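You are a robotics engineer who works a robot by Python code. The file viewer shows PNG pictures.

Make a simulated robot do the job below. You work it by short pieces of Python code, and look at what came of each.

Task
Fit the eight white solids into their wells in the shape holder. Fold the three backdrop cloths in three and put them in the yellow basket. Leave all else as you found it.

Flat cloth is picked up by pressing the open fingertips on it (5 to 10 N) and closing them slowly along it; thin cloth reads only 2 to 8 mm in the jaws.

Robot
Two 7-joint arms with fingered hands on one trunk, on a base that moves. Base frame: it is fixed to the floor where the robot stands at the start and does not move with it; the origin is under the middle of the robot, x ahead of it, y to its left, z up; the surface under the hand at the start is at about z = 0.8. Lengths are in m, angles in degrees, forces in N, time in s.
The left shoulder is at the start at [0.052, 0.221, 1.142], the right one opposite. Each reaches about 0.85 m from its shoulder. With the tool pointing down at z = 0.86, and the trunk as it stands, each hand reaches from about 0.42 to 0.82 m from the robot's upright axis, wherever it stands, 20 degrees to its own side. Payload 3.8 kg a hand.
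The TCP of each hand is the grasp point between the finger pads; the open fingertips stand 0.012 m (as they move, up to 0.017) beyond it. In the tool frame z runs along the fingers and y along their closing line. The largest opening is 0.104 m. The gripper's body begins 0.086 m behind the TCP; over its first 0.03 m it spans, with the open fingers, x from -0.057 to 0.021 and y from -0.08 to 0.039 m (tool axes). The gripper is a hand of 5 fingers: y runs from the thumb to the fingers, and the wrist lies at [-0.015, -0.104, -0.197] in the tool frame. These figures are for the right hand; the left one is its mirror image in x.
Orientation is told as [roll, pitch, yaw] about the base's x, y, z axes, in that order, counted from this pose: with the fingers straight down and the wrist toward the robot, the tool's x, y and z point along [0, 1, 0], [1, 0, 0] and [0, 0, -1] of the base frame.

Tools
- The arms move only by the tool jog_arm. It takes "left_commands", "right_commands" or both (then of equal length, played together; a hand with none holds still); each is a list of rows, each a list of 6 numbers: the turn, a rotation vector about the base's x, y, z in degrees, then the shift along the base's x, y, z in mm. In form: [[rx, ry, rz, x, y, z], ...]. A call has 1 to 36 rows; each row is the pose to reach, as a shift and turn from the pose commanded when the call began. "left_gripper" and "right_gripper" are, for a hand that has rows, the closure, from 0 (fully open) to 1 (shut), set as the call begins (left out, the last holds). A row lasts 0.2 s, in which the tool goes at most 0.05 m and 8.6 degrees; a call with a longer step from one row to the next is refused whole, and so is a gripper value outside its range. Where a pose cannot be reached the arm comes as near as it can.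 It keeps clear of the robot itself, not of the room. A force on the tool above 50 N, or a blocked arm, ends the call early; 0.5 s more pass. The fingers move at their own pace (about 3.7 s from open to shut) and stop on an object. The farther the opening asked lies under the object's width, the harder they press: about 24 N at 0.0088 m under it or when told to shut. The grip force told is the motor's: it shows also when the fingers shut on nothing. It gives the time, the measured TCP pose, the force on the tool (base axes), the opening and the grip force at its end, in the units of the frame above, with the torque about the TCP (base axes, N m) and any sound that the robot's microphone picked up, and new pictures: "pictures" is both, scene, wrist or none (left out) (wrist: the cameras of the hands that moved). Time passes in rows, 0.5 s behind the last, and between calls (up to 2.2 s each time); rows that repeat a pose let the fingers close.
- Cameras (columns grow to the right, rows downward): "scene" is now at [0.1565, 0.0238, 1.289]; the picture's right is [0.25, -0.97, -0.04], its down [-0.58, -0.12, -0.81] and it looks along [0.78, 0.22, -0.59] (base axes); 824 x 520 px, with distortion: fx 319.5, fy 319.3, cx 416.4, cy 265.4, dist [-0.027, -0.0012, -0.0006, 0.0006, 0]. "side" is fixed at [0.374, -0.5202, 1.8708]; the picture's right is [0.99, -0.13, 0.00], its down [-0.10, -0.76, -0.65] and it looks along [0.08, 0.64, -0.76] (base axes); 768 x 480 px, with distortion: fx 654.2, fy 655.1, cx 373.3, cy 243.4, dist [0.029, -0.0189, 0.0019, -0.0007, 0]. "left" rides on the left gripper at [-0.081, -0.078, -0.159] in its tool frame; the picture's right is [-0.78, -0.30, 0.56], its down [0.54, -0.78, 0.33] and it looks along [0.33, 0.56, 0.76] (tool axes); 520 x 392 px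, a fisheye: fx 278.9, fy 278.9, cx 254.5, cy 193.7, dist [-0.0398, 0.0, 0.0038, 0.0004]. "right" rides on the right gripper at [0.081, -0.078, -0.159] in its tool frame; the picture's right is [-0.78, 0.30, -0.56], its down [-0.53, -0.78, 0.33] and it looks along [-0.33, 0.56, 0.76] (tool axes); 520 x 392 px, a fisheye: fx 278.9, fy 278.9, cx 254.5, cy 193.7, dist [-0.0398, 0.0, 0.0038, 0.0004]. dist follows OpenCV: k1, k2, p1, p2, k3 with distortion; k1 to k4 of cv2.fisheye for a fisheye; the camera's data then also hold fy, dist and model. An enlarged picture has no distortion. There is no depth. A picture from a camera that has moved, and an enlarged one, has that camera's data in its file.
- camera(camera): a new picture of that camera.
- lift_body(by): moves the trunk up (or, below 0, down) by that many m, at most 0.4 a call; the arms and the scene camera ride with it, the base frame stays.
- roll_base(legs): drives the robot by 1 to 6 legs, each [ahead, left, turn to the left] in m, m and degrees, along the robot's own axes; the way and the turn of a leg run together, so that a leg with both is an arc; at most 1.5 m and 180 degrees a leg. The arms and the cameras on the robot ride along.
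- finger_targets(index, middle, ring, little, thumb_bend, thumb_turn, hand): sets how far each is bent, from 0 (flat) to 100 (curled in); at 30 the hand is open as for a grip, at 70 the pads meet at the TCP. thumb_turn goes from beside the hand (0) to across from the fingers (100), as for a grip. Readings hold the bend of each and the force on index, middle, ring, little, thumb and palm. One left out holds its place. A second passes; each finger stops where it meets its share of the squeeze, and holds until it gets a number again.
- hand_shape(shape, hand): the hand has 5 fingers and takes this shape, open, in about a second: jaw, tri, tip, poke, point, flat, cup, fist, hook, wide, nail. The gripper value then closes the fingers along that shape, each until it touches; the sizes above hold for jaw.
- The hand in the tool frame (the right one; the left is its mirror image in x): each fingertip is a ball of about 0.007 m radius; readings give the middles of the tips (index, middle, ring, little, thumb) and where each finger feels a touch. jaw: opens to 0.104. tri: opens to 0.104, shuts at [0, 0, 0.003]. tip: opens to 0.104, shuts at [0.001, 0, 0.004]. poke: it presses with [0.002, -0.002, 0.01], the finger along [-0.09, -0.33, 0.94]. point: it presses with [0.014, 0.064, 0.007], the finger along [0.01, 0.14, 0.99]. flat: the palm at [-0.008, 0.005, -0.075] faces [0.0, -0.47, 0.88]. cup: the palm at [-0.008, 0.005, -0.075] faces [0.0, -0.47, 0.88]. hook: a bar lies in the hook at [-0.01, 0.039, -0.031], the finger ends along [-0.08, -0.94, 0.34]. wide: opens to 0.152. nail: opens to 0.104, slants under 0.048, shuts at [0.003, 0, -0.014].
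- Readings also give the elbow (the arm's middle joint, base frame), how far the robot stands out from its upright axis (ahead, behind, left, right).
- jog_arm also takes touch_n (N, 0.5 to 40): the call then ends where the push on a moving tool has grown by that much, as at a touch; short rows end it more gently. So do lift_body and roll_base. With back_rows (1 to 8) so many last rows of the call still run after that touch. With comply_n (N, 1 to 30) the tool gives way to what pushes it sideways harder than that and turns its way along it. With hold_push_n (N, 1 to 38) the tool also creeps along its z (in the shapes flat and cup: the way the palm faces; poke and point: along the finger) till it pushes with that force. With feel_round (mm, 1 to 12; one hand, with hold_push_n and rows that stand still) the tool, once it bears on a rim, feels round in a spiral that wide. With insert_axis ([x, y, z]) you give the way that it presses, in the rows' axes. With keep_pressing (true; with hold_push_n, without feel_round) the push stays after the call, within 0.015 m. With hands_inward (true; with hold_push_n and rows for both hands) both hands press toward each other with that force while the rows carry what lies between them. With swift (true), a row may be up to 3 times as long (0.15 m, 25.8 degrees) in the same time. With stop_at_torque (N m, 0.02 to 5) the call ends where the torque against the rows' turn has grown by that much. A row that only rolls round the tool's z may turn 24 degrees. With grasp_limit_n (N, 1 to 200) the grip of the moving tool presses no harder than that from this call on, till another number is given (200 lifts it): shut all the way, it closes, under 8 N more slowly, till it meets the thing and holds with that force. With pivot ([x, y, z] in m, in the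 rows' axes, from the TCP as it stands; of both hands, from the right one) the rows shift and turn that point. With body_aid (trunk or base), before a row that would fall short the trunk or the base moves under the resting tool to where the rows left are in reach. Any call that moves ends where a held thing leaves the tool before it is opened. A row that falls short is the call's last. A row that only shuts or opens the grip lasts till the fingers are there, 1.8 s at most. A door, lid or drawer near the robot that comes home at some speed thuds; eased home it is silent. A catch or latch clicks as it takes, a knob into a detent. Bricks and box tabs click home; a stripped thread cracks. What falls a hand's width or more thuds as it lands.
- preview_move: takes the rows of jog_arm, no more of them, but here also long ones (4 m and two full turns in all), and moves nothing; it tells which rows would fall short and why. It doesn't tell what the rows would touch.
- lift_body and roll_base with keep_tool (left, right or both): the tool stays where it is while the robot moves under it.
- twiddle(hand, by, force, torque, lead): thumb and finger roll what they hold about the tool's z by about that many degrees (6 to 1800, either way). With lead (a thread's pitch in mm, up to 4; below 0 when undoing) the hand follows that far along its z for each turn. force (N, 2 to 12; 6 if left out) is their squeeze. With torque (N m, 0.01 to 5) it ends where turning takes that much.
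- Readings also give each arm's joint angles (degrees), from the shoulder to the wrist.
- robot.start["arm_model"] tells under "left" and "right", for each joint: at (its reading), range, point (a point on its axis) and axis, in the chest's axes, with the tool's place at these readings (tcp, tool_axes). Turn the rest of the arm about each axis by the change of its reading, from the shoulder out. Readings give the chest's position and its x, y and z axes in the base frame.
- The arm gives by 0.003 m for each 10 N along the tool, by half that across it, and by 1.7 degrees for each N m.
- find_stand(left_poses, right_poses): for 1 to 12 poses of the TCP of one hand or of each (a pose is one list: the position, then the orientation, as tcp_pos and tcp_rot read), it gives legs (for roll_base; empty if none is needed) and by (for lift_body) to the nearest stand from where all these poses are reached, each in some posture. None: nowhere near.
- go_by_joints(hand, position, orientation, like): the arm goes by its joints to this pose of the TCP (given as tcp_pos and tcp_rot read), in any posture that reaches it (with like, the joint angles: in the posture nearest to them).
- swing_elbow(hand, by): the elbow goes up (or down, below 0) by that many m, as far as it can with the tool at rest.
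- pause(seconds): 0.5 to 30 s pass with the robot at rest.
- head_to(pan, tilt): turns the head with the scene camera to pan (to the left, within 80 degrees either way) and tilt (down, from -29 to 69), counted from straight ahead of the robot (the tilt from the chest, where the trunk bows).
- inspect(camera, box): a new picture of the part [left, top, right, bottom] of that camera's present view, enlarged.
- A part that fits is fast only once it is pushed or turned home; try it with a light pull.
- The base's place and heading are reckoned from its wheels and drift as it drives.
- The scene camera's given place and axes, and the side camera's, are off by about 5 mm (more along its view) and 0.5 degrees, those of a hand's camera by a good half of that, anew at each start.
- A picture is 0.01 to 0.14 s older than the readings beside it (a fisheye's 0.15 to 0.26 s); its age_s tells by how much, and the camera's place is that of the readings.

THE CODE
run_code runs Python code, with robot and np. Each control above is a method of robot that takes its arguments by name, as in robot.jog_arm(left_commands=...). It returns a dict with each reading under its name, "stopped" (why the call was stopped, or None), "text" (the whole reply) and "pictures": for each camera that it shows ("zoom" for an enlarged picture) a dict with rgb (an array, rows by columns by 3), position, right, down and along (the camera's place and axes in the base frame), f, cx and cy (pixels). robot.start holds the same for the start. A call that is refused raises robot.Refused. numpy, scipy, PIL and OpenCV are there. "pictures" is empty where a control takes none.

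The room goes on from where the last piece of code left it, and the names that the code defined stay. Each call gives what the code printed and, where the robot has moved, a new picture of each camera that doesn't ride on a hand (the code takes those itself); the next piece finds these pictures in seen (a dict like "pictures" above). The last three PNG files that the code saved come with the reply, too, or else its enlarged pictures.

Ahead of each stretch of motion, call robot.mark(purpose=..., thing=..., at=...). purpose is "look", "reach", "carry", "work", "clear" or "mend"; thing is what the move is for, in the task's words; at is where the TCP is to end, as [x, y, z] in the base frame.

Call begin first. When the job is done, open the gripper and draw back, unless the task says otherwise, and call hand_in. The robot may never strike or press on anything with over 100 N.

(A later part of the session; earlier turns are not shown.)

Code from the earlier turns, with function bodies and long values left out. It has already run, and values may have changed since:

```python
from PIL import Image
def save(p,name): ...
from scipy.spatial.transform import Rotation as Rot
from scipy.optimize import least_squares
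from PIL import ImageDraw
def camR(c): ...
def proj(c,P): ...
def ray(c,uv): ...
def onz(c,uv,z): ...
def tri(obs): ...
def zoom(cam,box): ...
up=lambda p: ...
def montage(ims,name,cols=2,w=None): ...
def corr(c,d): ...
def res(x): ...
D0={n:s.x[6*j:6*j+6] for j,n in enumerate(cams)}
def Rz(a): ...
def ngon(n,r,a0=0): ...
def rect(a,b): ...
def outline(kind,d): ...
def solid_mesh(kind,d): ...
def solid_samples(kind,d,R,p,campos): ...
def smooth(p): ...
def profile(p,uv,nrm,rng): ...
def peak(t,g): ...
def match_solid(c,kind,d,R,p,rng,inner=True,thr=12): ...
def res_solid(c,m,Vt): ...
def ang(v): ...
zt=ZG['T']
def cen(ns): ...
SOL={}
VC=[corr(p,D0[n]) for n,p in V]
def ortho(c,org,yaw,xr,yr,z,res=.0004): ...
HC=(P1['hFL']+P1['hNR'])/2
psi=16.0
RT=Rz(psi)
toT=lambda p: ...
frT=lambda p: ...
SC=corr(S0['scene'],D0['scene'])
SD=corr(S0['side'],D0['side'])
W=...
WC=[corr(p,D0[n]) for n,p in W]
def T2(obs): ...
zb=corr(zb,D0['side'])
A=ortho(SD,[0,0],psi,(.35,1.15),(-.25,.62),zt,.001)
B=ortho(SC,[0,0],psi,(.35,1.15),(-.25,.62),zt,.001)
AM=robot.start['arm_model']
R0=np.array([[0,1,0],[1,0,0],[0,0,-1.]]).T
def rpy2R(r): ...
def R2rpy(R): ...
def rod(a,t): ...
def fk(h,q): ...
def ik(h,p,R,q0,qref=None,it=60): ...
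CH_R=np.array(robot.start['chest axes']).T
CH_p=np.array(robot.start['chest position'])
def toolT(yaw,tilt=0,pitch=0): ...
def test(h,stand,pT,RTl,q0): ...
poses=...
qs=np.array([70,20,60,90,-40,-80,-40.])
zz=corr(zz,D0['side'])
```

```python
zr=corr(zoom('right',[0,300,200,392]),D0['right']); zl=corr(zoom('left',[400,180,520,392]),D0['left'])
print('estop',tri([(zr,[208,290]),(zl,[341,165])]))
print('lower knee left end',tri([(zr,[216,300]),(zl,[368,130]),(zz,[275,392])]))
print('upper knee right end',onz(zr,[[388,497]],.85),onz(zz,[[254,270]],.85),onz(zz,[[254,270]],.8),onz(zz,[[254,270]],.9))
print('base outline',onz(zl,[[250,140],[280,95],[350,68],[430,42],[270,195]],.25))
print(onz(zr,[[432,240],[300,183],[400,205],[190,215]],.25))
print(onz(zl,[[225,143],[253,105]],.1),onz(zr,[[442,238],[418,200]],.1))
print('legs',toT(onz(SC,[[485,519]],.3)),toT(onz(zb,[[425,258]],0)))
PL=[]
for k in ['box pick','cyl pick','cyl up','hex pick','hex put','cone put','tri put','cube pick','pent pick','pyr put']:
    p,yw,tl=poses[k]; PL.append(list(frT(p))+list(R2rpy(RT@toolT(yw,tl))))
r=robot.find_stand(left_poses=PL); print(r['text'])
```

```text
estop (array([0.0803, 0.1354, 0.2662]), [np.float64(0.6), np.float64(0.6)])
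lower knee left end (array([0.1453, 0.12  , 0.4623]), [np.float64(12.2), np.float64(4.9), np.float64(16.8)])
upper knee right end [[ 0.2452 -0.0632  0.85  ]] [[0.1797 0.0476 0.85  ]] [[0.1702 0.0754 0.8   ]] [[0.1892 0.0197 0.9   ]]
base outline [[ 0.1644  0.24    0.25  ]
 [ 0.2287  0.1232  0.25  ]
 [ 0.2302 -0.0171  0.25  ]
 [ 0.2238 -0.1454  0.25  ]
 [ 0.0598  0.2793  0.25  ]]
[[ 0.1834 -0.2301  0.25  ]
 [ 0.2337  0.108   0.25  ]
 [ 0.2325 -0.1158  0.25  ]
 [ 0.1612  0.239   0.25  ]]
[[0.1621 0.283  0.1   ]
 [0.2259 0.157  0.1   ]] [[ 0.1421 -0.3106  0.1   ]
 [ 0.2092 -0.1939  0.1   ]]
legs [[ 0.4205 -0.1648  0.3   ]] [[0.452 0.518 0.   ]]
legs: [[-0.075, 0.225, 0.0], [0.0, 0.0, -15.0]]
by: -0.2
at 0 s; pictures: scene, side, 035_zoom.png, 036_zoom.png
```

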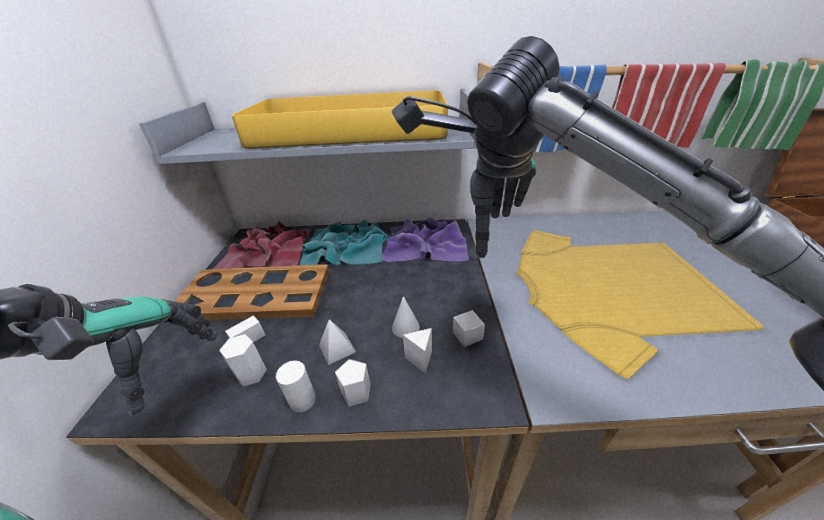

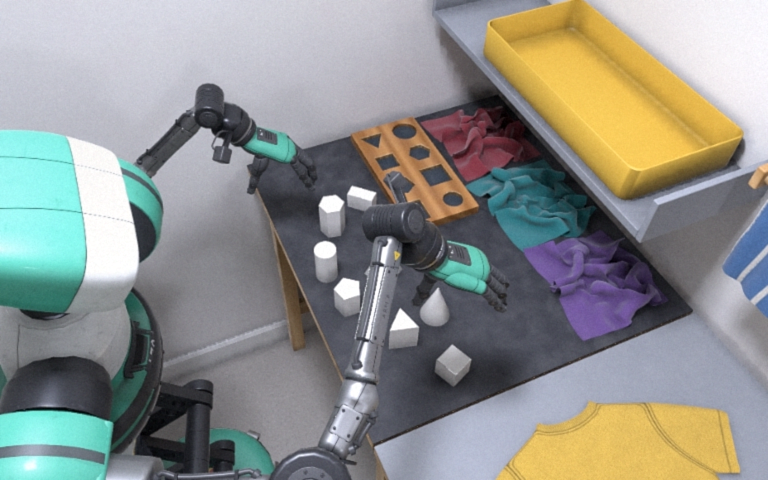

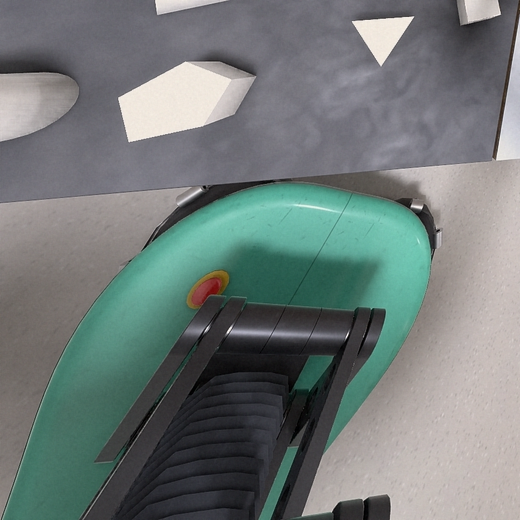

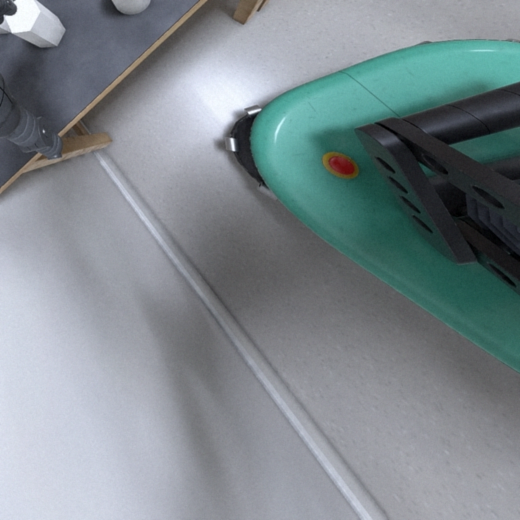

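```python
poses={'cube pre':([.593,-.115,.90],23,0),'cube pick':([.593,-.115,.83],23,0),'cube pickb':([.593,-.115,.83],-67,0),'cube put':([.708,.424,.84],0,0),
'pyr pick':([.5725,.145,.84],30,0),'pyr up':([.5725,.145,.93],30,0),'pyr put':([.792,.34,.85],0,0),
'hex pick':([.519,.296,.865],18,0),'hex up':([.519,.296,.92],18,0),'hex put':([.792,.424,.875],30,0),
'box pick':([.604,.335,.83],45,0),'box put':([.708,.256,.84],0,0),
'cyl pick':([.463,.185,.865],-50,0),'cyl up':([.463,.185,.92],-50,0),'cyl put':([.792,.256,.875],-10,0),
'pent pick':([.474,.094,.85],-56,0),'pent up':([.474,.094,.91],-56,0),'pent put':([.708,.34,.86],-18,0),
'cone pick':([.622,.01,.84],-10,20),'cone put':([.792,.508,.85],15,20),
'tri pick':([.537,-.019,.85],-45.5,20),'tri put':([.708,.508,.86],30,20)}
qs=np.array([40,10,10,90,0,-80,0.])
for stand in ([.07,.03,-8,0],[.08,.03,0,0]):
    print(stand)
    for k,(p,yw,tl) in poses.items():
        q,e,pts=test('left',stand,p,toolT(yw,tl),qs); print('  %-10s'%k,q.round(0),'err %.4f'%e,'elbow',pts[3].round(2))
```

```text
[0.07, 0.03, -8, 0]
  cube pre   [  57.  -11.  -49.   80.   -8. -112.   73.] err 0.0000 elbow [0.36 0.13 0.97]
  cube pick  [  50.  -10.  -51.   76.  -11. -104.   76.] err 0.0000 elbow [0.34 0.14 0.94]
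  cube pickb [ 51.   8. -45.  84.  44. -73. -13.] err 0.0000 elbow [0.37 0.23 0.94]
  cube put   [ 33.  28.  17.  83.  26. -79. -11.] err 0.0000 elbow [0.3  0.37 0.92]
  pyr pick   [  17.   -3.  -14.  119.  -30. -102.   39.] err 0.0000 elbow [0.22 0.21 0.86]
  pyr up     [  27.  -12.  -11.  123.  -38. -112.   26.] err 0.0000 elbow [0.26 0.16 0.88]
  pyr put    [ 51.  19.   7.  65.  14. -73.  -7.] err 0.0000 elbow [0.37 0.31 0.96]
  hex pick   [  2.  15.  12. 138.   4. -99.  22.] err 0.0000 elbow [0.16 0.32 0.86]
  hex up     [  12.   15.   13.  141.    4. -111.   19.] err 0.0001 elbow [0.21 0.32 0.86]
  hex put    [ 57.  18.  14.  61.  -9. -76.  15.] err 0.0000 elbow [0.39 0.31 0.98]
  box pick   [ 19.   4.  12. 115. -22. -96.  33.] err 0.0000 elbow [0.24 0.26 0.86]
  box put    [ 33.  18.   1.  95.  13. -83.   8.] err 0.0000 elbow [0.31 0.31 0.9 ]
  cyl pick   [ -6.  45.   8. 140.  58. -79.  -9.] err 0.0000 elbow [0.16 0.45 0.94]
  cyl up     [  0.  56.  11. 142.  69. -79.  -0.] err 0.0000 elbow [0.19 0.48 0.98]
  cyl put    [ 53.  17.  -1.  69.  19. -77.  -7.] err 0.0000 elbow [0.38 0.3  0.97]
  pent pick  [ 12.  37. -16. 134.  47. -83.  -6.] err 0.0000 elbow [0.22 0.4  0.91]
  pent up    [ 26.  47. -20. 137.  58. -84.   5.] err 0.0000 elbow [0.27 0.43 0.95]
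  pent put   [ 35.  30.   7.  87.  37. -82. -16.] err 0.0000 elbow [0.31 0.37 0.93]
  cone pick  [ 37.  -0. -36.  96. -18. -96.  22.] err 0.0000 elbow [0.31 0.2  0.9 ]
  cone put   [ 60.  26.   8.  47.  -8. -64.  -5.] err 0.0000 elbow [0.39 0.34 1.  ]
  tri pick   [ 27.   9. -40. 119.  -1. -90.  -1.] err 0.0000 elbow [0.27 0.25 0.87]
  tri put    [ 44.  21.  16.  75. -18. -82.   5.] err 0.0000 elbow [0.35 0.33 0.94]
[0.08, 0.03, 0, 0]
  cube pre   [  69.  -14.  -65.   73.   12. -108.   84.] err 0.0000 elbow [0.38 0.16 1.01]
  cube pick  [  59.  -14.  -64.   69.    2. -101.   83.] err 0.0000 elbow [0.35 0.15 0.98]
  cube pickb [ 57.   2. -54.  78.  48. -69. -13.] err 0.0000 elbow [0.36 0.24 0.96]
  cube put   [ 41.  23.   7.  78.  24. -77. -11.] err 0.0000 elbow [0.3  0.37 0.93]
  pyr pick   [  21.   -3.  -23.  114.  -28. -102.   42.] err 0.0000 elbow [0.22 0.22 0.86]
  pyr up     [  30.  -12.  -20.  118.  -34. -113.   30.] err 0.0000 elbow [0.26 0.18 0.89]
  pyr put    [ 58.  14.  -3.  57.  15. -70.  -6.] err 0.0000 elbow [0.37 0.32 0.98]
  hex pick   [  8.  14.   2. 135.   1. -99.  21.] err 0.0000 elbow [0.16 0.32 0.86]
  hex up     [  18.   12.    3.  137.    1. -111.   18.] err 0.0001 elbow [0.21 0.31 0.86]
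  hex put    [ 63.  13.   4.  53.  -7. -73.  18.] err 0.0000 elbow [0.38 0.32 1.  ]
  box pick   [ 23.   4.   1. 110. -22. -96.  36.] err 0.0000 elbow [0.23 0.27 0.87]
  box put    [ 39.  14. -10.  89.  13. -81.  10.] err 0.0000 elbow [0.3  0.32 0.91]
  cyl pick   [  9.  44.  -8. 136.  57. -80.  -9.] err 0.0000 elbow [0.16 0.45 0.93]
  cyl up     [ 20.  54. -11. 138.  67. -81.   0.] err 0.0000 elbow [0.2  0.48 0.98]
  cyl put    [ 60.  12. -11.  61.  21. -73.  -6.] err 0.0000 elbow [0.37 0.3  0.99]
  pent pick  [ 22.  32. -28. 130.  46. -83.  -7.] err 0.0000 elbow [0.22 0.4  0.9 ]
  pent up    [ 36.  40. -33. 133.  56. -85.   4.] err 0.0000 elbow [0.26 0.43 0.95]
  pent put   [ 43.  24.  -3.  82.  35. -81. -17.] err 0.0000 elbow [0.31 0.37 0.94]
  cone pick  [ 44.  -2. -47.  90. -12. -95.  27.] err 0.0000 elbow [0.32 0.22 0.92]
  cone put   [ 69.  18.  -1.  35.  -9. -60.  -2.] err 0.0000 elbow [0.39 0.34 1.03]
  tri pick   [ 33.   7. -49. 114.   2. -89.   1.] err 0.0000 elbow [0.27 0.26 0.88]
  tri put    [ 50.  17.   6.  69. -18. -80.   8.] err 0.0000 elbow [0.34 0.34 0.95]
at 0 s; pictures: none, as the robot has not moved
```

```python
ST=dict(robot.start)
def upd(r):
    for k,v in r.items():
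        if k not in('pictures','text'): ST[k]=v
    return r
def pose(h): return np.array(ST[h+'_tcp_pos'],float), rpy2R(ST[h+'_tcp_rot'])
def show(r,h='left'):
    p,R=pose(h); print('t',ST['time'],'stop',r['stopped'],'| T',toT(p),'rpyT',R2rpy(RT.T@R).round(1),'F',ST[h+'_ft_force'],'open',ST[h+'_opening'],'grip',ST[h+'_grasp_force'],'ff',ST[h+'_finger forces'],'q',ST[h+'_joint angles'],'elb',toT(ST[h+'_elbow']).round(2))
robot.mark(purpose='reach',thing='white solids',at=list(frT([.50,.31,1.01])))
r=upd(robot.lift_body(by=0.06)); print(r['text'])
```

```text
time: 1.3
left_tcp_pos: [0.3208, 0.4132, 1.0123]
left_tcp_rot: [-0.3, -0.2, -0.1]
left_ft_force: [-0.3, 0.2, 0.4]
left_wrist_torque: [-0.02, -0.01, -0.02]
left_opening: 0.1037
left_grasp_force: 0.0
left_shape: jaw
left_bend: [30.0, 30.0, 30.0, 30.0, 30.0, 97.0]
left_finger forces: [0.1, 0.0, 0.0, 0.0, 0.0, 0.0]
left_fingertips: [[-0.006, 0.0583, 0.0032], [0.011, 0.059, 0.0037], [0.028, 0.0596, -0.0004], [0.0429, 0.057, -0.0198], [0.0, -0.0589, 0.002]]
left_joint angles: [-15.6, 35.1, 50.8, 138.6, 59.3, -97.8, 0.8]
left_elbow: [-0.0271, 0.408, 0.9881]
right_tcp_pos: [0.5796, 0.0384, 1.1217]
right_tcp_rot: [-0.1, 0.2, -0.2]
right_ft_force: [-0.5, 0.2, 0.5]
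right_wrist_torque: [-0.04, -0.03, -0.03]
right_opening: 0.1037
right_grasp_force: 0.0
right_shape: jaw
right_bend: [30.0, 30.0, 30.0, 30.0, 30.0, 97.0]
right_finger forces: [0.1, 0.0, 0.0, 0.1, 0.0, 0.1]
right_fingertips: [[0.0056, 0.0578, 0.003], [-0.0115, 0.0595, 0.0044], [-0.0283, 0.059, 0.0], [-0.043, 0.0572, -0.0193], [0.001, -0.0589, 0.0016]]
right_joint angles: [77.1, 0.2, -45.5, 78.5, 25.4, -103.7, 46.0]
right_elbow: [0.318, -0.2011, 1.1379]
trunk travel left (down, up): [-0.28, 0.176]
robot x, y, heading: [0.0034, -0.0038, -0.4]
stands out: [0.66, 0.32, 0.48, 0.3]
chest position: [-0.006, 0.0001, 1.209]
chest axes: [[0.9966, 0.0, -0.0825], [0.0, 1.0, -0.0002], [0.0825, 0.0002, 0.9966]]
head pan, tilt: [14.5, 27.9]
at 1 s; pictures: scene, side
```

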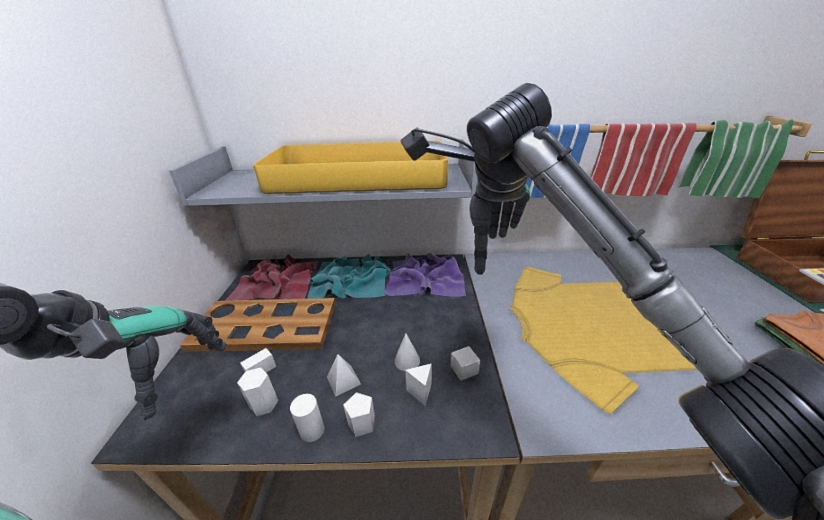

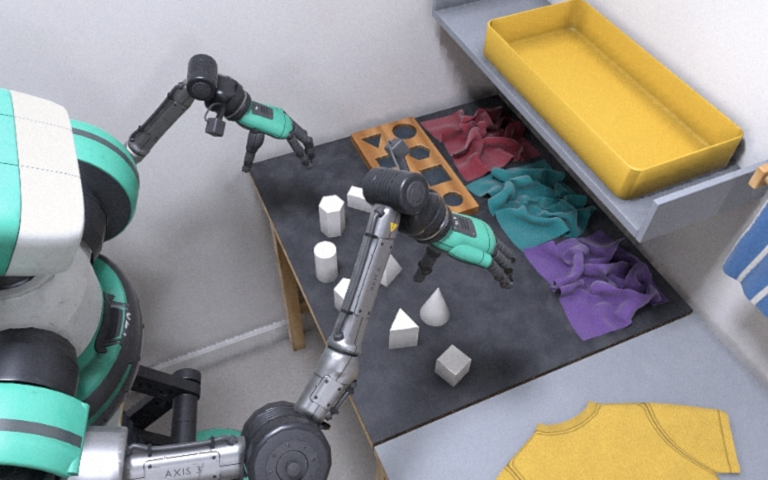

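```python
CH_R=np.array(ST['chest axes']).T; CH_p=np.array(ST['chest position'])
for k in ['cube pick','cone put','hex put','hex up','cyl up','tri put']:
    p,yw,tl=poses[k]; q,e,pts=test('left',[.105,.03,-8,0],p,toolT(yw,tl),qs); print('  %-10s'%k,q.round(0),'err %.4f'%e,'elbow',pts[3].round(2))
from scipy.spatial.transform import Slerp
from scipy.ndimage import gaussian_filter1d
def dense(p0,Ra,wps,round_=0.02):
    """polyline through waypoints [(p,R)], corners rounded; returns positions, rotvecs (from Ra), cost coordinate"""
    P=[p0]+[np.array(w[0],float) for w in wps]; RV=[np.zeros(3)]+[Rot.from_matrix(w[1]@Ra.T).as_rotvec() for w in wps]
    X=np.c_[np.array(P),np.array(RV)*.25]; L=np.r_[0,np.cumsum(np.linalg.norm(np.diff(X,axis=0),axis=1)+1e-9)]
    n=max(20,int(L[-1]/.001)); s=np.linspace(0,L[-1],n); Y=np.stack([np.interp(s,L,X[:,i]) for i in range(6)],1)
    if len(wps)>1 and round_>0:
        sg=round_/(L[-1]/n); m=min(n-1,int(4*sg)+1); Yp=np.r_[2*Y[0]-Y[m:0:-1],Y,2*Y[-1]-Y[-2:-m-2:-1]]
        Y=gaussian_filter1d(Yp,sg,axis=0)[m:-m]
    return Y[:,:3],Y[:,3:]/.25
def cost(P,RV,v,w): return np.r_[0,np.cumsum(np.maximum(np.linalg.norm(np.diff(P,axis=0),axis=1)/v,np.degrees(np.linalg.norm(np.diff(RV,axis=0),axis=1))/w)+1e-9)]
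def ease(n,ramp=2.5):
    t=np.arange(n)+.5; v=np.minimum(1,np.minimum(t,n-t)/ramp); return np.cumsum(v)/v.sum()
def mkrows(h,wps,v=.04,w=7,n=None,round_=.02,start=None):
    p0,Ra=start or pose(h); P,RV=dense(p0,Ra,wps,round_); c=cost(P,RV,v,w)
    if n is None:
        n=2
        while np.diff(np.r_[0,ease(n)]).max()*c[-1]>1: n+=1
    u=ease(n)*c[-1]
    return np.c_[np.degrees(np.stack([np.interp(u,c,RV[:,i]) for i in range(3)],1)),1000*np.stack([np.interp(u,c,P[:,i]-p0[i]) for i in range(3)],1)].round(3).tolist()
def TP(p,yaw,tilt=0,pitch=0): return (frT(p),RT@toolT(yaw,tilt,pitch))
def move(h,wps,grip=None,v=.04,w=7,round_=.02,n=None,**kw):
    rows=mkrows(h,wps,v,w,n,round_); a={h+'_commands':rows}
    if grip is not None: a[h+'_gripper']=float(grip)
    r=upd(robot.jog_arm(**a,**kw)); show(r,h); return r
def preview(h,wps,**k):
    print(robot.preview_move(**{h+'_commands':mkrows(h,wps,**k)})['text'])
d=frT([.105,.03,0]); print(d)
r=upd(robot.roll_base(legs=[[float(d[0]),float(d[1]),8.0]])); print(r['text'])
preview('right',[TP([.47,-.42,1.03],0)])
```

```text
cube pick  [ 40. -10. -53.  73. -15. -98.  80.] err 0.0000 elbow [0.33 0.14 0.99]
  cone put   [ 49.  24.   9.  48.  -8. -59.  -2.] err 0.0000 elbow [0.39 0.34 1.04]
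  hex put    [ 45.  17.  15.  63.  -7. -70.  17.] err 0.0000 elbow [0.38 0.31 1.01]
  hex up     [ -7.  14.  12. 141.   4. -97.  23.] err 0.0000 elbow [0.15 0.33 0.92]
  cyl up     [-14.  41.   9. 143.  55. -80. -11.] err 0.0000 elbow [0.15 0.44 0.99]
  tri put    [ 32.  21.  16.  76. -16. -76.   9.] err 0.0000 elbow [0.33 0.33 0.98]
[0.0927 0.0578 0.    ]
time: 3.3
left_tcp_pos: [0.3481, 0.518, 1.0134]
left_tcp_rot: [-0.2, -0.3, 7.9]
left_ft_force: [0.3, 0.2, -0.2]
left_wrist_torque: [-0.02, 0.03, -0.03]
left_opening: 0.1037
left_grasp_force: 0.1
left_shape: jaw
left_bend: [30.0, 30.0, 30.0, 30.0, 30.0, 97.0]
left_finger forces: [0.0, 0.1, 0.0, 0.0, 0.1, 0.0]
left_fingertips: [[-0.006, 0.0583, 0.0032], [0.011, 0.059, 0.0037], [0.028, 0.0596, -0.0004], [0.0429, 0.057, -0.0198], [0.0, -0.0589, 0.002]]
left_joint angles: [-15.5, 35.3, 50.9, 138.6, 59.4, -97.9, 1.0]
left_elbow: [0.0049, 0.465, 0.988]
right_tcp_pos: [0.6561, 0.1828, 1.1233]
right_tcp_rot: [-0.1, -0.1, 7.8]
right_ft_force: [-0.5, -0.4, 0.3]
right_wrist_torque: [0.03, -0.04, 0.01]
right_opening: 0.1037
right_grasp_force: 0.0
right_shape: jaw
right_bend: [30.0, 30.0, 30.0, 30.0, 30.0, 97.0]
right_finger forces: [0.0, 0.1, 0.0, 0.0, 0.0, 0.0]
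right_fingertips: [[0.0056, 0.0578, 0.003], [-0.0115, 0.0595, 0.0044], [-0.0283, 0.059, 0.0], [-0.043, 0.0572, -0.0193], [0.001, -0.0589, 0.0016]]
right_joint angles: [77.3, 0.4, -45.7, 78.8, 25.3, -103.8, 46.2]
right_elbow: [0.4319, -0.0911, 1.138]
trunk travel left (down, up): [-0.281, 0.176]
robot x, y, heading: [0.0882, 0.0614, 8.0]
stands out: [0.66, 0.36, 0.48, 0.36]
chest position: [0.0816, 0.0631, 1.2091]
chest axes: [[0.9869, 0.1392, -0.0821], [-0.1396, 0.9902, 0.0003], [0.0814, 0.0112, 0.9966]]
head pan, tilt: [14.5, 27.9]
every row is in reach
right fingertips at the last pose, as now bent (base frame): [[0.622, -0.252, 1.027], [0.628, -0.268, 1.026], [0.632, -0.285, 1.03], [0.635, -0.3, 1.049], [0.511, -0.29, 1.028]]
at 3 s; pictures: scene, side
```

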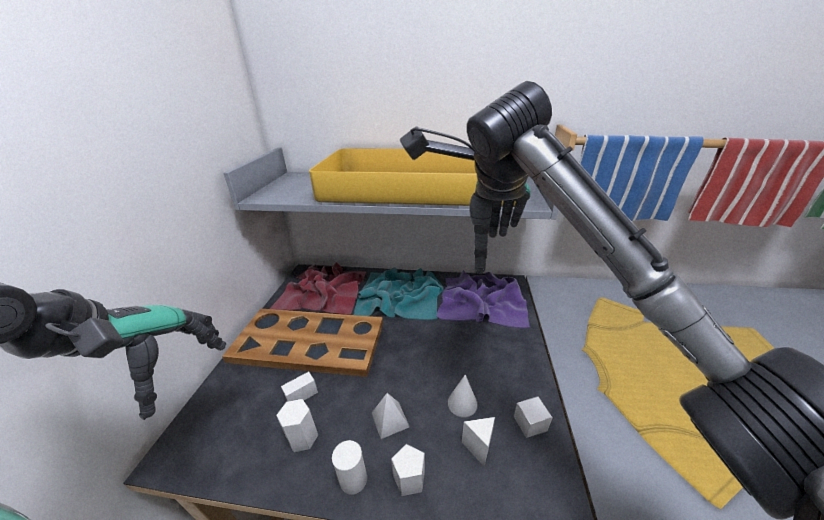

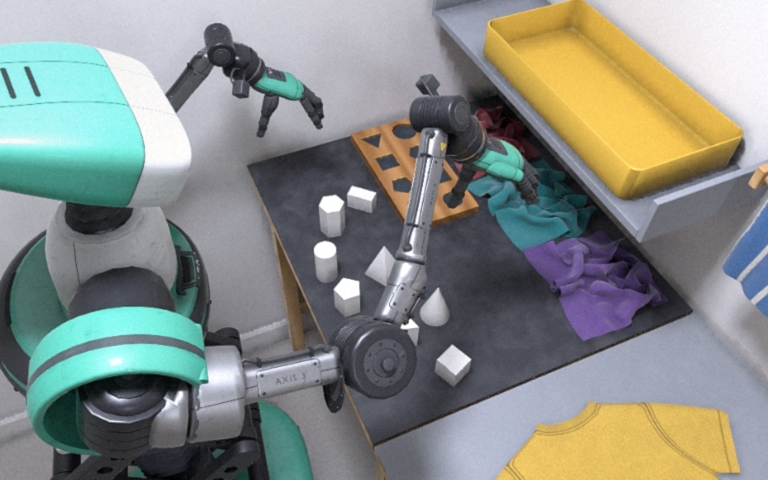

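```python
WELL={'cone':(.042,.126,0),'hex':(.042,.042,0),'pyr':(.042,-.042,0),'cyl':(.042,-.126,0),'tri':(-.042,.126,-90),'cube':(-.042,.042,0),'pent':(-.042,-.042,-90),'box':(-.042,-.126,90)}
SYM={'cone':0,'cyl':0,'hex':60,'pyr':90,'cube':90,'tri':120,'pent':72,'box':180}
def grow(kind,d,g):
    if kind in('tri','pent','hex'): n={'tri':3,'pent':5,'hex':6}[kind]; return outline(kind,[d[0]+g/np.cos(np.pi/n)])
    if kind in('cyl','cone'): return outline(kind,[d[0]+g])
    return outline(kind,[d[0]+2*g,d[1]+2*g])
HP=dict(c=.0006,ch=.0015,dep=.012,L=.336,W=.168,H=.021)
def holder_verts(hp):
    """all vertices in the holder frame (origin: middle of top)"""
    Vs=[];idx={};n=0
    for k,(x,y,a) in WELL.items():
        for lv,(g,z) in enumerate([(hp['c']+hp['ch'],0),(hp['c'],-hp['ch']),(hp['c'],-hp['dep'])]):
            o=grow(k,SOL[k]['d'],g)@Rz(a)[:2,:2].T+[x,y]; Vs.append(np.c_[o,np.full(len(o),z)]); idx[k,lv]=np.arange(n,n+len(o)); n+=len(o)
    o=rect(hp['W'],hp['L']); Vs.append(np.r_[np.c_[o,np.zeros(4)],np.c_[o,np.full(4,-hp['H'])]]); idx['out']=np.arange(n,n+8)
    return np.concatenate(Vs),idx
def match_holder(c,R,p,rng,hp=None,skip=(),thr=22):
    Vh,idx=holder_verts(hp or HP); Vt=Vh@R.T+p; cp=R.T@(c['position']-p); I=[];J=[];S=[];C=[];SG=[]
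    def inside(q,poly):
        e=np.roll(poly,-1,0)-poly; return np.all(e[:,0]*(q[1]-poly[:,1])-e[:,1]*(q[0]-poly[:,0])>-1e-7)
    for k in WELL:
        if k in skip: continue
        for lv in range(3):
            ii=idx[k,lv]
            for a,b in zip(ii,np.roll(ii,-1)):
                m=max(1,int(np.linalg.norm(Vh[a]-Vh[b])/.005))
                for s_ in (np.arange(m)+.5)/m*.84+.08:
                    q=Vh[a]+(Vh[b]-Vh[a])*s_
                    if all(inside(q+(cp-q)*(Vh[idx[k,l][0],2]-q[2])/(cp[2]-q[2]),Vh[idx[k,l]]) for l in range(3) if l!=lv):
                        I.append(a);J.append(b);S.append(s_);e=Vh[b]-Vh[a];C.append(q+np.array([e[1],-e[0],0])/np.linalg.norm(e)*.001)
    ii=idx['out']
    for k in range(4):
        a,b=ii[k],ii[(k+1)%4]; e=Vh[b]-Vh[a]; no=np.array([e[1],-e[0],0])/np.linalg.norm(e)
        if no@(cp-Vh[a])>0: a,b=a+4,b+4
        for s_ in np.linspace(.03,.97,int(np.linalg.norm(e)/.008)):
            I.append(a);J.append(b);S.append(s_);C.append(Vh[a]+e*s_-no*.001)
    i,j,s_=np.array(I),np.array(J),np.array(S)[:,None]; P=Vt[i]+(Vt[j]-Vt[i])*s_
    front=(P-c['position'])@camR(c)[2]>.02
    uv=proj(c,P); tg=proj(c,P+(Vt[j]-Vt[i])*.01)-uv; tg/=np.linalg.norm(tg,axis=1,keepdims=True)+1e-12
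    nrm=np.c_[tg[:,1],-tg[:,0]]; nrm*=np.sign(((proj(c,np.array(C)@R.T+p)-uv)*nrm).sum(1))[:,None]  # toward the wood
    t,v,ok=profile(c,uv,nrm,rng); w=v[...,0]-v[...,2]; g=w[:,4:]-w[:,:-4]
    o,b,ok2=peak(t[2:-2],g); ok&=ok2&(b>thr)&front
    ar=np.arange(len(v)); k0=np.round((o-t[0])/.5).astype(int); vd=v[ar,np.clip(k0-6,0,len(t)-1)]; vw=v[ar,np.clip(k0+6,0,len(t)-1)]
    ok&=(vd.max(1)<165)&(np.abs(vd[:,0]-vd[:,1])<30)&(vw[:,0]-vw[:,2]>25)&(vw[:,1]-vw[:,2]>8)
    return dict(i=i[ok],j=j[ok],s=s_[ok],uv=(uv+nrm*o[:,None])[ok],n=nrm[ok],alluv=uv)
HR=Rz(psi); Hp=HC.copy()
for rng in (5,3):
    M=[(v,match_holder(VC[v],HR,Hp,rng)) for v in (0,4,8,14)]
    keys=list(HP)
    def f(x):
        Vt=holder_verts(dict(zip(keys,x[4:])))[0]@Rz(x[3]*1000).T+x[:3]
        return np.concatenate([res_solid(VC[v],m,Vt) for v,m in M]+[[(x[5]-.0015)/.0005,(x[2]-x[9]-zt)/.0001]])
    s=least_squares(f,np.r_[Hp,ang(HR[:,0])/1000,[HP[k] for k in keys]],loss='cauchy',x_scale=.001)
    Hp=s.x[:3]; HR=Rz(s.x[3]*1000); HP=dict(zip(keys,s.x[4:]))
    print(Hp,s.x[3]*1000,{k:round(v*1000,2) for k,v in HP.items()},len(s.fun),np.median(np.abs(s.fun)))
def overlay(c,ms,cols=('lime','red','yellow','cyan')):
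    im=Image.fromarray(c['rgb']).copy(); d=ImageDraw.Draw(im)
    for m,col in zip(ms,cols):
        for u,v in m: 
            if abs(u)<3000 and abs(v)<3000: d.ellipse([u-1,v-1,u+1,v+1],fill=col)
    return im
montage([overlay(VC[v],[m['alluv'],m['uv']],('red','lime')) for v,m in M],'a.png')
```

```text
[0.6147 0.573  0.8234] 16.09774787000107 {'c': np.float64(0.76), 'ch': np.float64(1.4), 'dep': np.float64(10.0), 'L': np.float64(335.95), 'W': np.float64(168.08), 'H': np.float64(21.94)} 855 0.17144150207188866
[0.6147 0.573  0.8233] 16.098784039927523 {'c': np.float64(0.78), 'ch': np.float64(1.33), 'dep': np.float64(9.98), 'L': np.float64(335.96), 'W': np.float64(168.11), 'H': np.float64(21.89)} 871 0.17430266471067624
at 3 s; pictures: a.png
```

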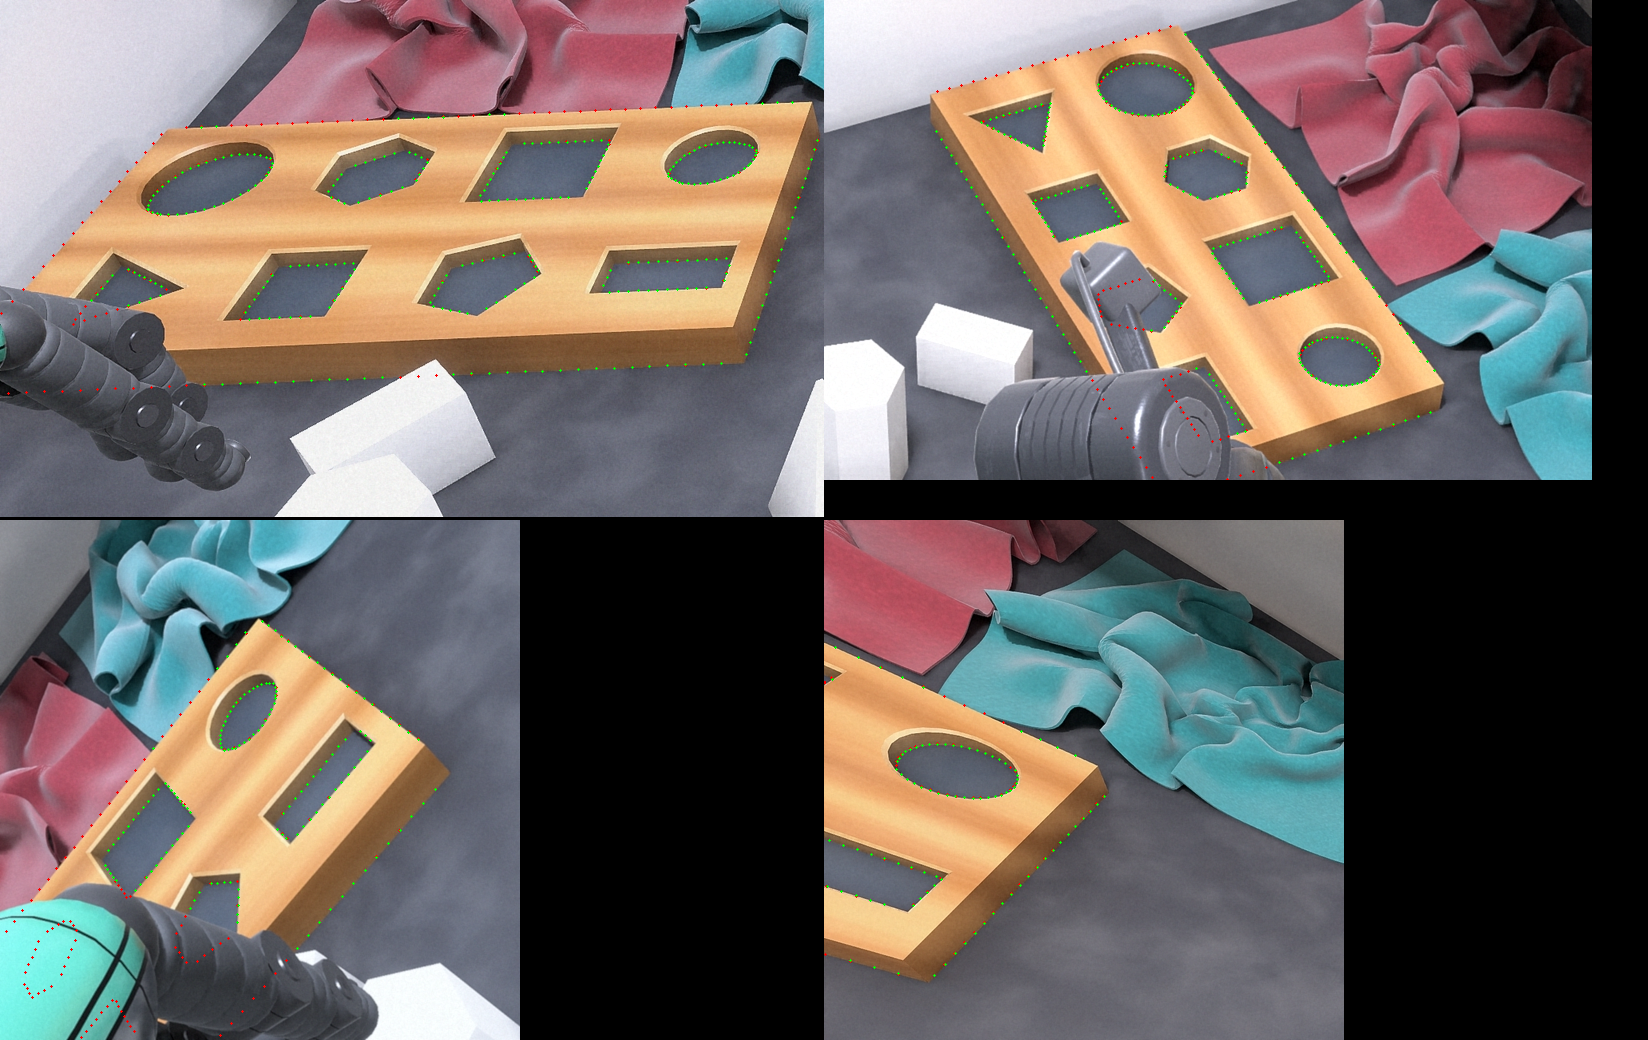

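```python
OBJ={k:(Rz(o['yaw']),np.r_[o['xy'],zt]) for k,o in SOL.items()}   # poses in the world frame
def solid_verts(k,R,p): return solid_mesh(k,SOL[k]['d'])[0]@R.T+p
def box_of(c,P,m=8):
    uv=proj(c,P); H,W=c['rgb'].shape[:2]
    b=[max(0,uv[:,0].min()-m),max(0,uv[:,1].min()-m),min(W,uv[:,0].max()+m),min(H,uv[:,1].max()+m)]
    return b if b[2]-b[0]>10 and b[3]-b[1]>10 else None
def register(pics,d0,objs,holder=True,rngs=(12,6,3,2.5),prior=(.01,1.),skip=(),verbose=True):
    """pics share one camera pose; returns correction d so that corr(pic,d) is in the world frame"""
    d=np.array(d0,float); HV=holder_verts(HP)[0]@HR.T+Hp
    for rng in rngs:
        M=[]
        for pc in pics:
            c=corr(pc,d); rg=max(2,rng*min(1,pc['f']/1000))
            if holder: M.append((pc,match_holder(c,HR,Hp,rg,skip=skip),HV))
            for k in objs:
                if (OBJ[k][1]-c['position'])@camR(c)[2]>.03: M.append((pc,match_solid(c,k,SOL[k]['d'],*OBJ[k],rg,inner=rng<5),solid_verts(k,*OBJ[k])))
        M=[m for m in M if len(m[1]['i'])]
        def f(x):
            cs={id(pc):corr(pc,x) for pc in pics}
            return np.concatenate([res_solid(cs[id(pc)],m,Vt) for pc,m,Vt in M]+[(x[:3]-d0[:3])/prior[0],(x[3:]-d0[3:])/np.radians(prior[1])])
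        s=least_squares(f,d,loss='cauchy',f_scale=max(.7,rng/4),x_scale=.001); d=s.x
    if verbose: print('reg',(d[:3]*1000).round(1),np.degrees(d[3:]).round(2),'n',len(s.fun),'med %.2f'%np.median(np.abs(s.fun)),'inl %.2f'%np.mean(np.abs(s.fun)<1))
    return d,M
def cam(n): return robot.camera(camera=n)['pictures'][n]
c=cam('scene'); ps=[zoom('scene',[215,295,395,385]),zoom('scene',[270,360,560,500])]
DS,M=register([c],D0['scene'],list(SOL),rngs=(20,10,5)); DS,M=register(ps,DS,list(SOL))
cL=cam('left'); DL,M2=register([cL],D0['left'],list(SOL),rngs=(24,12,6,3))
montage([overlay(cL,[np.concatenate([m['uv'] for _,m,_ in M2])]).resize((1040,784))],'a.png',1)
tipsW=lambda h: np.array(ST[h+'_fingertips'])@pose(h)[1].T+pose(h)[0]
ims=[]
for k in (0,4):
    uv=proj(cL,tipsW('left')[k])[0]; z=zoom('left',[uv[0]-35,uv[1]-35,uv[0]+35,uv[1]+35]); ims.append(overlay(z,[proj(z,tipsW('left'))]))
montage(ims,'b.png')
```

```text
reg [ 2.2 -0.4  9.4] [-0.14  0.15  0.52] n 913 med 0.21 inl 0.95
reg [-0.7 -1.5  7.6] [ 0.03 -0.19  0.55] n 1354 med 0.13 inl 0.98
reg [ 8.   3.5 -2. ] [-0.22  0.5  -0.07] n 948 med 0.16 inl 0.95
at 3 s; pictures: a.png, b.png
```

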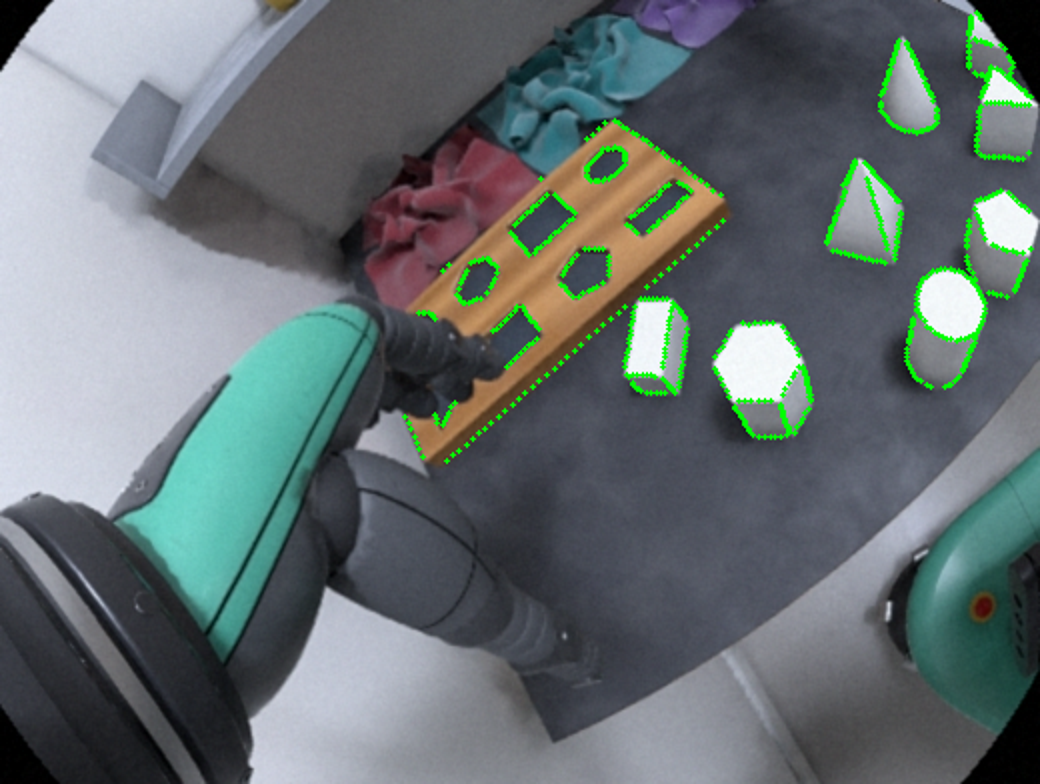

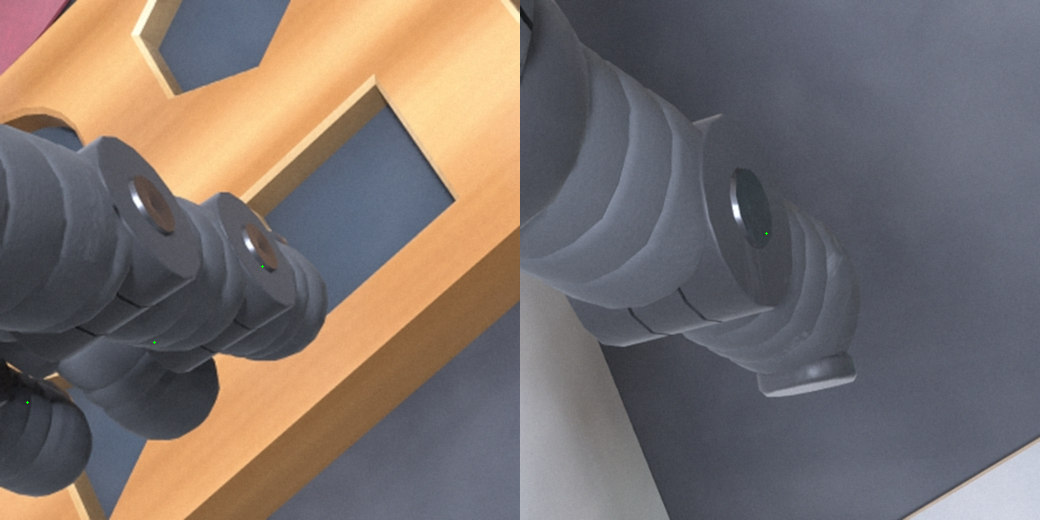

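```python
def move2(wl,wr,gl=None,gr=None,v=.04,w=7,round_=.02,**kw):
    n=max(len(mkrows('left',wl,v,w,None,round_)),len(mkrows('right',wr,v,w,None,round_)))
    a=dict(left_commands=mkrows('left',wl,v,w,n,round_),right_commands=mkrows('right',wr,v,w,n,round_))
    if gl is not None: a['left_gripper']=float(gl)
    if gr is not None: a['right_gripper']=float(gr)
    r=upd(robot.jog_arm(**a,**kw)); show(r,'left'); show(r,'right'); return r
G=lambda op: 1-op/.104
pc=toT(OBJ['cube'][1]); 
wl=[TP([.575,-.06,.98],18),TP([pc[0]-.003,pc[1]-.002,.895],23)]
preview('left',wl); 
robot.mark(purpose='reach',thing='white cube',at=list(frT([pc[0],pc[1],.825])))
r=upd(robot.hand_shape(shape='tri',hand='left')); print(ST['left_fingertips'],ST['left_bend'])
r=move2(wl,[TP([.47,-.42,1.03],0)],gl=G(.068))
print(ST['left_fingertips'],ST['left_bend'])
```

```text
left hand would fall short: row 3, 4, 5, 6, 7, 8, 9 (row 3: joint 4 at its end (1 is at the shoulder); short by 0.01 m and 1.0 degrees; another posture of the arm reaches the last pose; with body_aid the robot looks for a place from which the rows are in reach)
left fingertips at the last pose, as now bent (base frame): [[0.648, 0.082, 0.892], [0.638, 0.096, 0.891], [0.628, 0.11, 0.895], [0.617, 0.12, 0.914], [0.554, 0.013, 0.893]]
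[[-0.008, 0.0585, 0.0032], [0.0089, 0.059, 0.004], [0.0248, -0.008, -0.0518], [0.0375, -0.0097, -0.0558], [0.0, -0.0589, 0.002]] [31.0, 30.0, 92.0, 93.0, 30.0, 97.0]
t 6.0 stop None | T [0.4914 0.3432 1.0093] rpyT [-0.4  0.  -4.7] F [0.0, -0.3, 0.0] open 0.0672 grip 0.2 ff [0.0, 0.0, 0.0, 0.0, 0.0, 0.1] q [-12.7, 39.1, 37.9, 143.9, 50.9, -97.2, 16.0] elb [0.15 0.45 0.99]
t 6.0 stop None | T [ 0.6552 -0.056   1.1116] rpyT [-0.3  0.  -7.2] F [-0.3, 0.0, 0.2] open 0.1037 grip 0.0 ff [0.0, 0.1, 0.0, 0.0, 0.0, 0.0] q [74.3, 12.6, -47.3, 91.9, 32.8, -104.8, 47.8] elb [ 0.38 -0.27  1.13]
[[-0.0092, 0.0412, 0.004], [0.009, 0.0406, 0.0037], [0.0253, -0.0068, -0.0552], [0.0369, -0.0077, -0.062], [0.0002, -0.0418, 0.0034]] [44.0, 44.0, 95.0, 96.0, 45.0, 99.0]
at 6 s; pictures: scene, side
```

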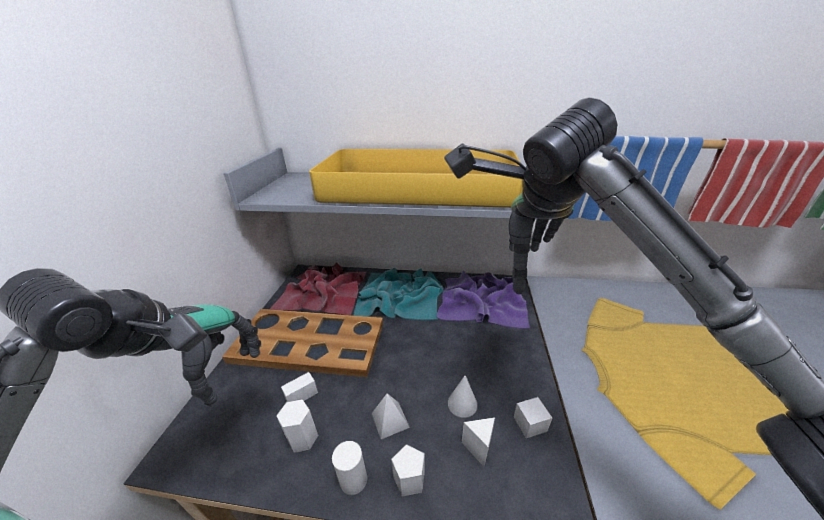

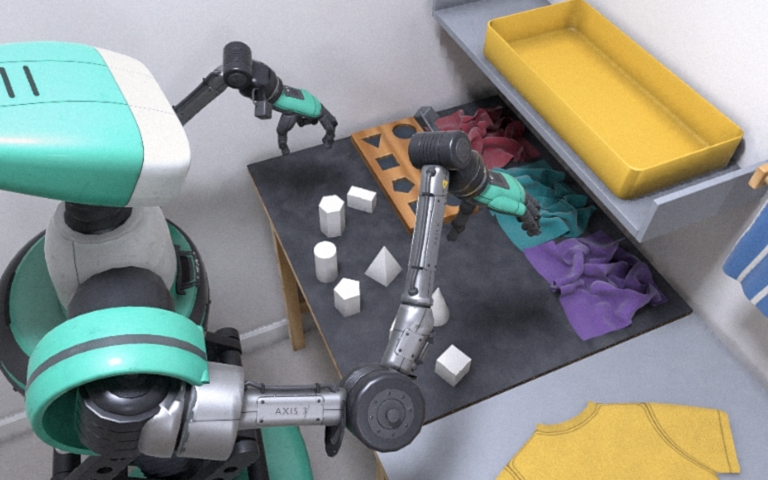

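```python
print(r['text'][:600])
class Short(Exception): pass
def check(a):
    t=robot.preview_move(**{k:v for k,v in a.items() if k.endswith('_commands')})['text']
    if 'fall short' in t: raise Short(t)
def move(h,wps,grip=None,v=.04,w=7,round_=.02,n=None,**kw):
    rows=mkrows(h,wps,v,w,n,round_); a={h+'_commands':rows}; check(a)
    if grip is not None: a[h+'_gripper']=float(grip)
    r=upd(robot.jog_arm(**a,**kw)); show(r,h); return r
def move2(wl,wr,gl=None,gr=None,v=.04,w=7,round_=.02,**kw):
    n=max(len(mkrows('left',wl,v,w,None,round_)),len(mkrows('right',wr,v,w,None,round_)))
    a=dict(left_commands=mkrows('left',wl,v,w,n,round_),right_commands=mkrows('right',wr,v,w,n,round_)); check(a)
    if gl is not None: a['left_gripper']=float(gl)
    if gr is not None: a['right_gripper']=float(gr)
    r=upd(robot.jog_arm(**a,**kw)); show(r,'left'); show(r,'right'); return r
wl=[TP([.575,.27,.98],0),TP([.59,-.05,.96],18),TP([pc[0]-.003,pc[1]-.002,.895],23)]
r=move2(wl,[TP([.47,-.42,1.03],0)])
```

```text
time: 6.0
left_tcp_pos: [0.3778, 0.4654, 1.0093]
left_tcp_rot: [-0.4, 0.0, 11.3]
left_ft_force: [0.0, -0.3, 0.0]
left_wrist_torque: [0.05, 0.01, 0.01]
left_opening: 0.0672
left_grasp_force: 0.2
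left_shape: tri
left_bend: [44.0, 44.0, 95.0, 96.0, 45.0, 99.0]
left_finger forces: [0.0, 0.0, 0.0, 0.0, 0.0, 0.1]
left_fingertips: [[-0.0092, 0.0412, 0.004], [0.009, 0.0406, 0.0037], [0.0253, -0.0068, -0.0552], [0.0369, -0.0077, -0.062], [0.0002, -0.0418, 0.0034]]
left_joint angles: [-12.7, 39.1, 37.9, 143.9, 50.9, -97.2, 16.0]
left_elbow: [0.021, 0.479, 0.9949]
left hand out of reach, approached as fa
t 10.2 stop None | T [ 0.5901 -0.117   0.8948] rpyT [ 0.1 -0.1 22.7] F [0.2, 0.2, 0.2] open 0.0672 grip 0.0 ff [0.0, 0.0, 0.0, 0.0, 0.0, 0.1] q [55.9, -5.6, -64.9, 77.1, 6.1, -106.2, 88.3] elb [0.39 0.17 1.04]
t 10.2 stop None | T [ 0.4699 -0.4208  1.03  ] rpyT [0.1 0.  0.2] F [-0.2, 0.3, 0.4] open 0.1037 grip 0.1 ff [0.0, 0.0, 0.0, 0.0, 0.1, 0.0] q [-3.5, 60.4, 29.3, 120.2, 67.2, -83.2, 6.2] elb [ 0.08 -0.45  1.07]
at 10 s; pictures: scene, side
```

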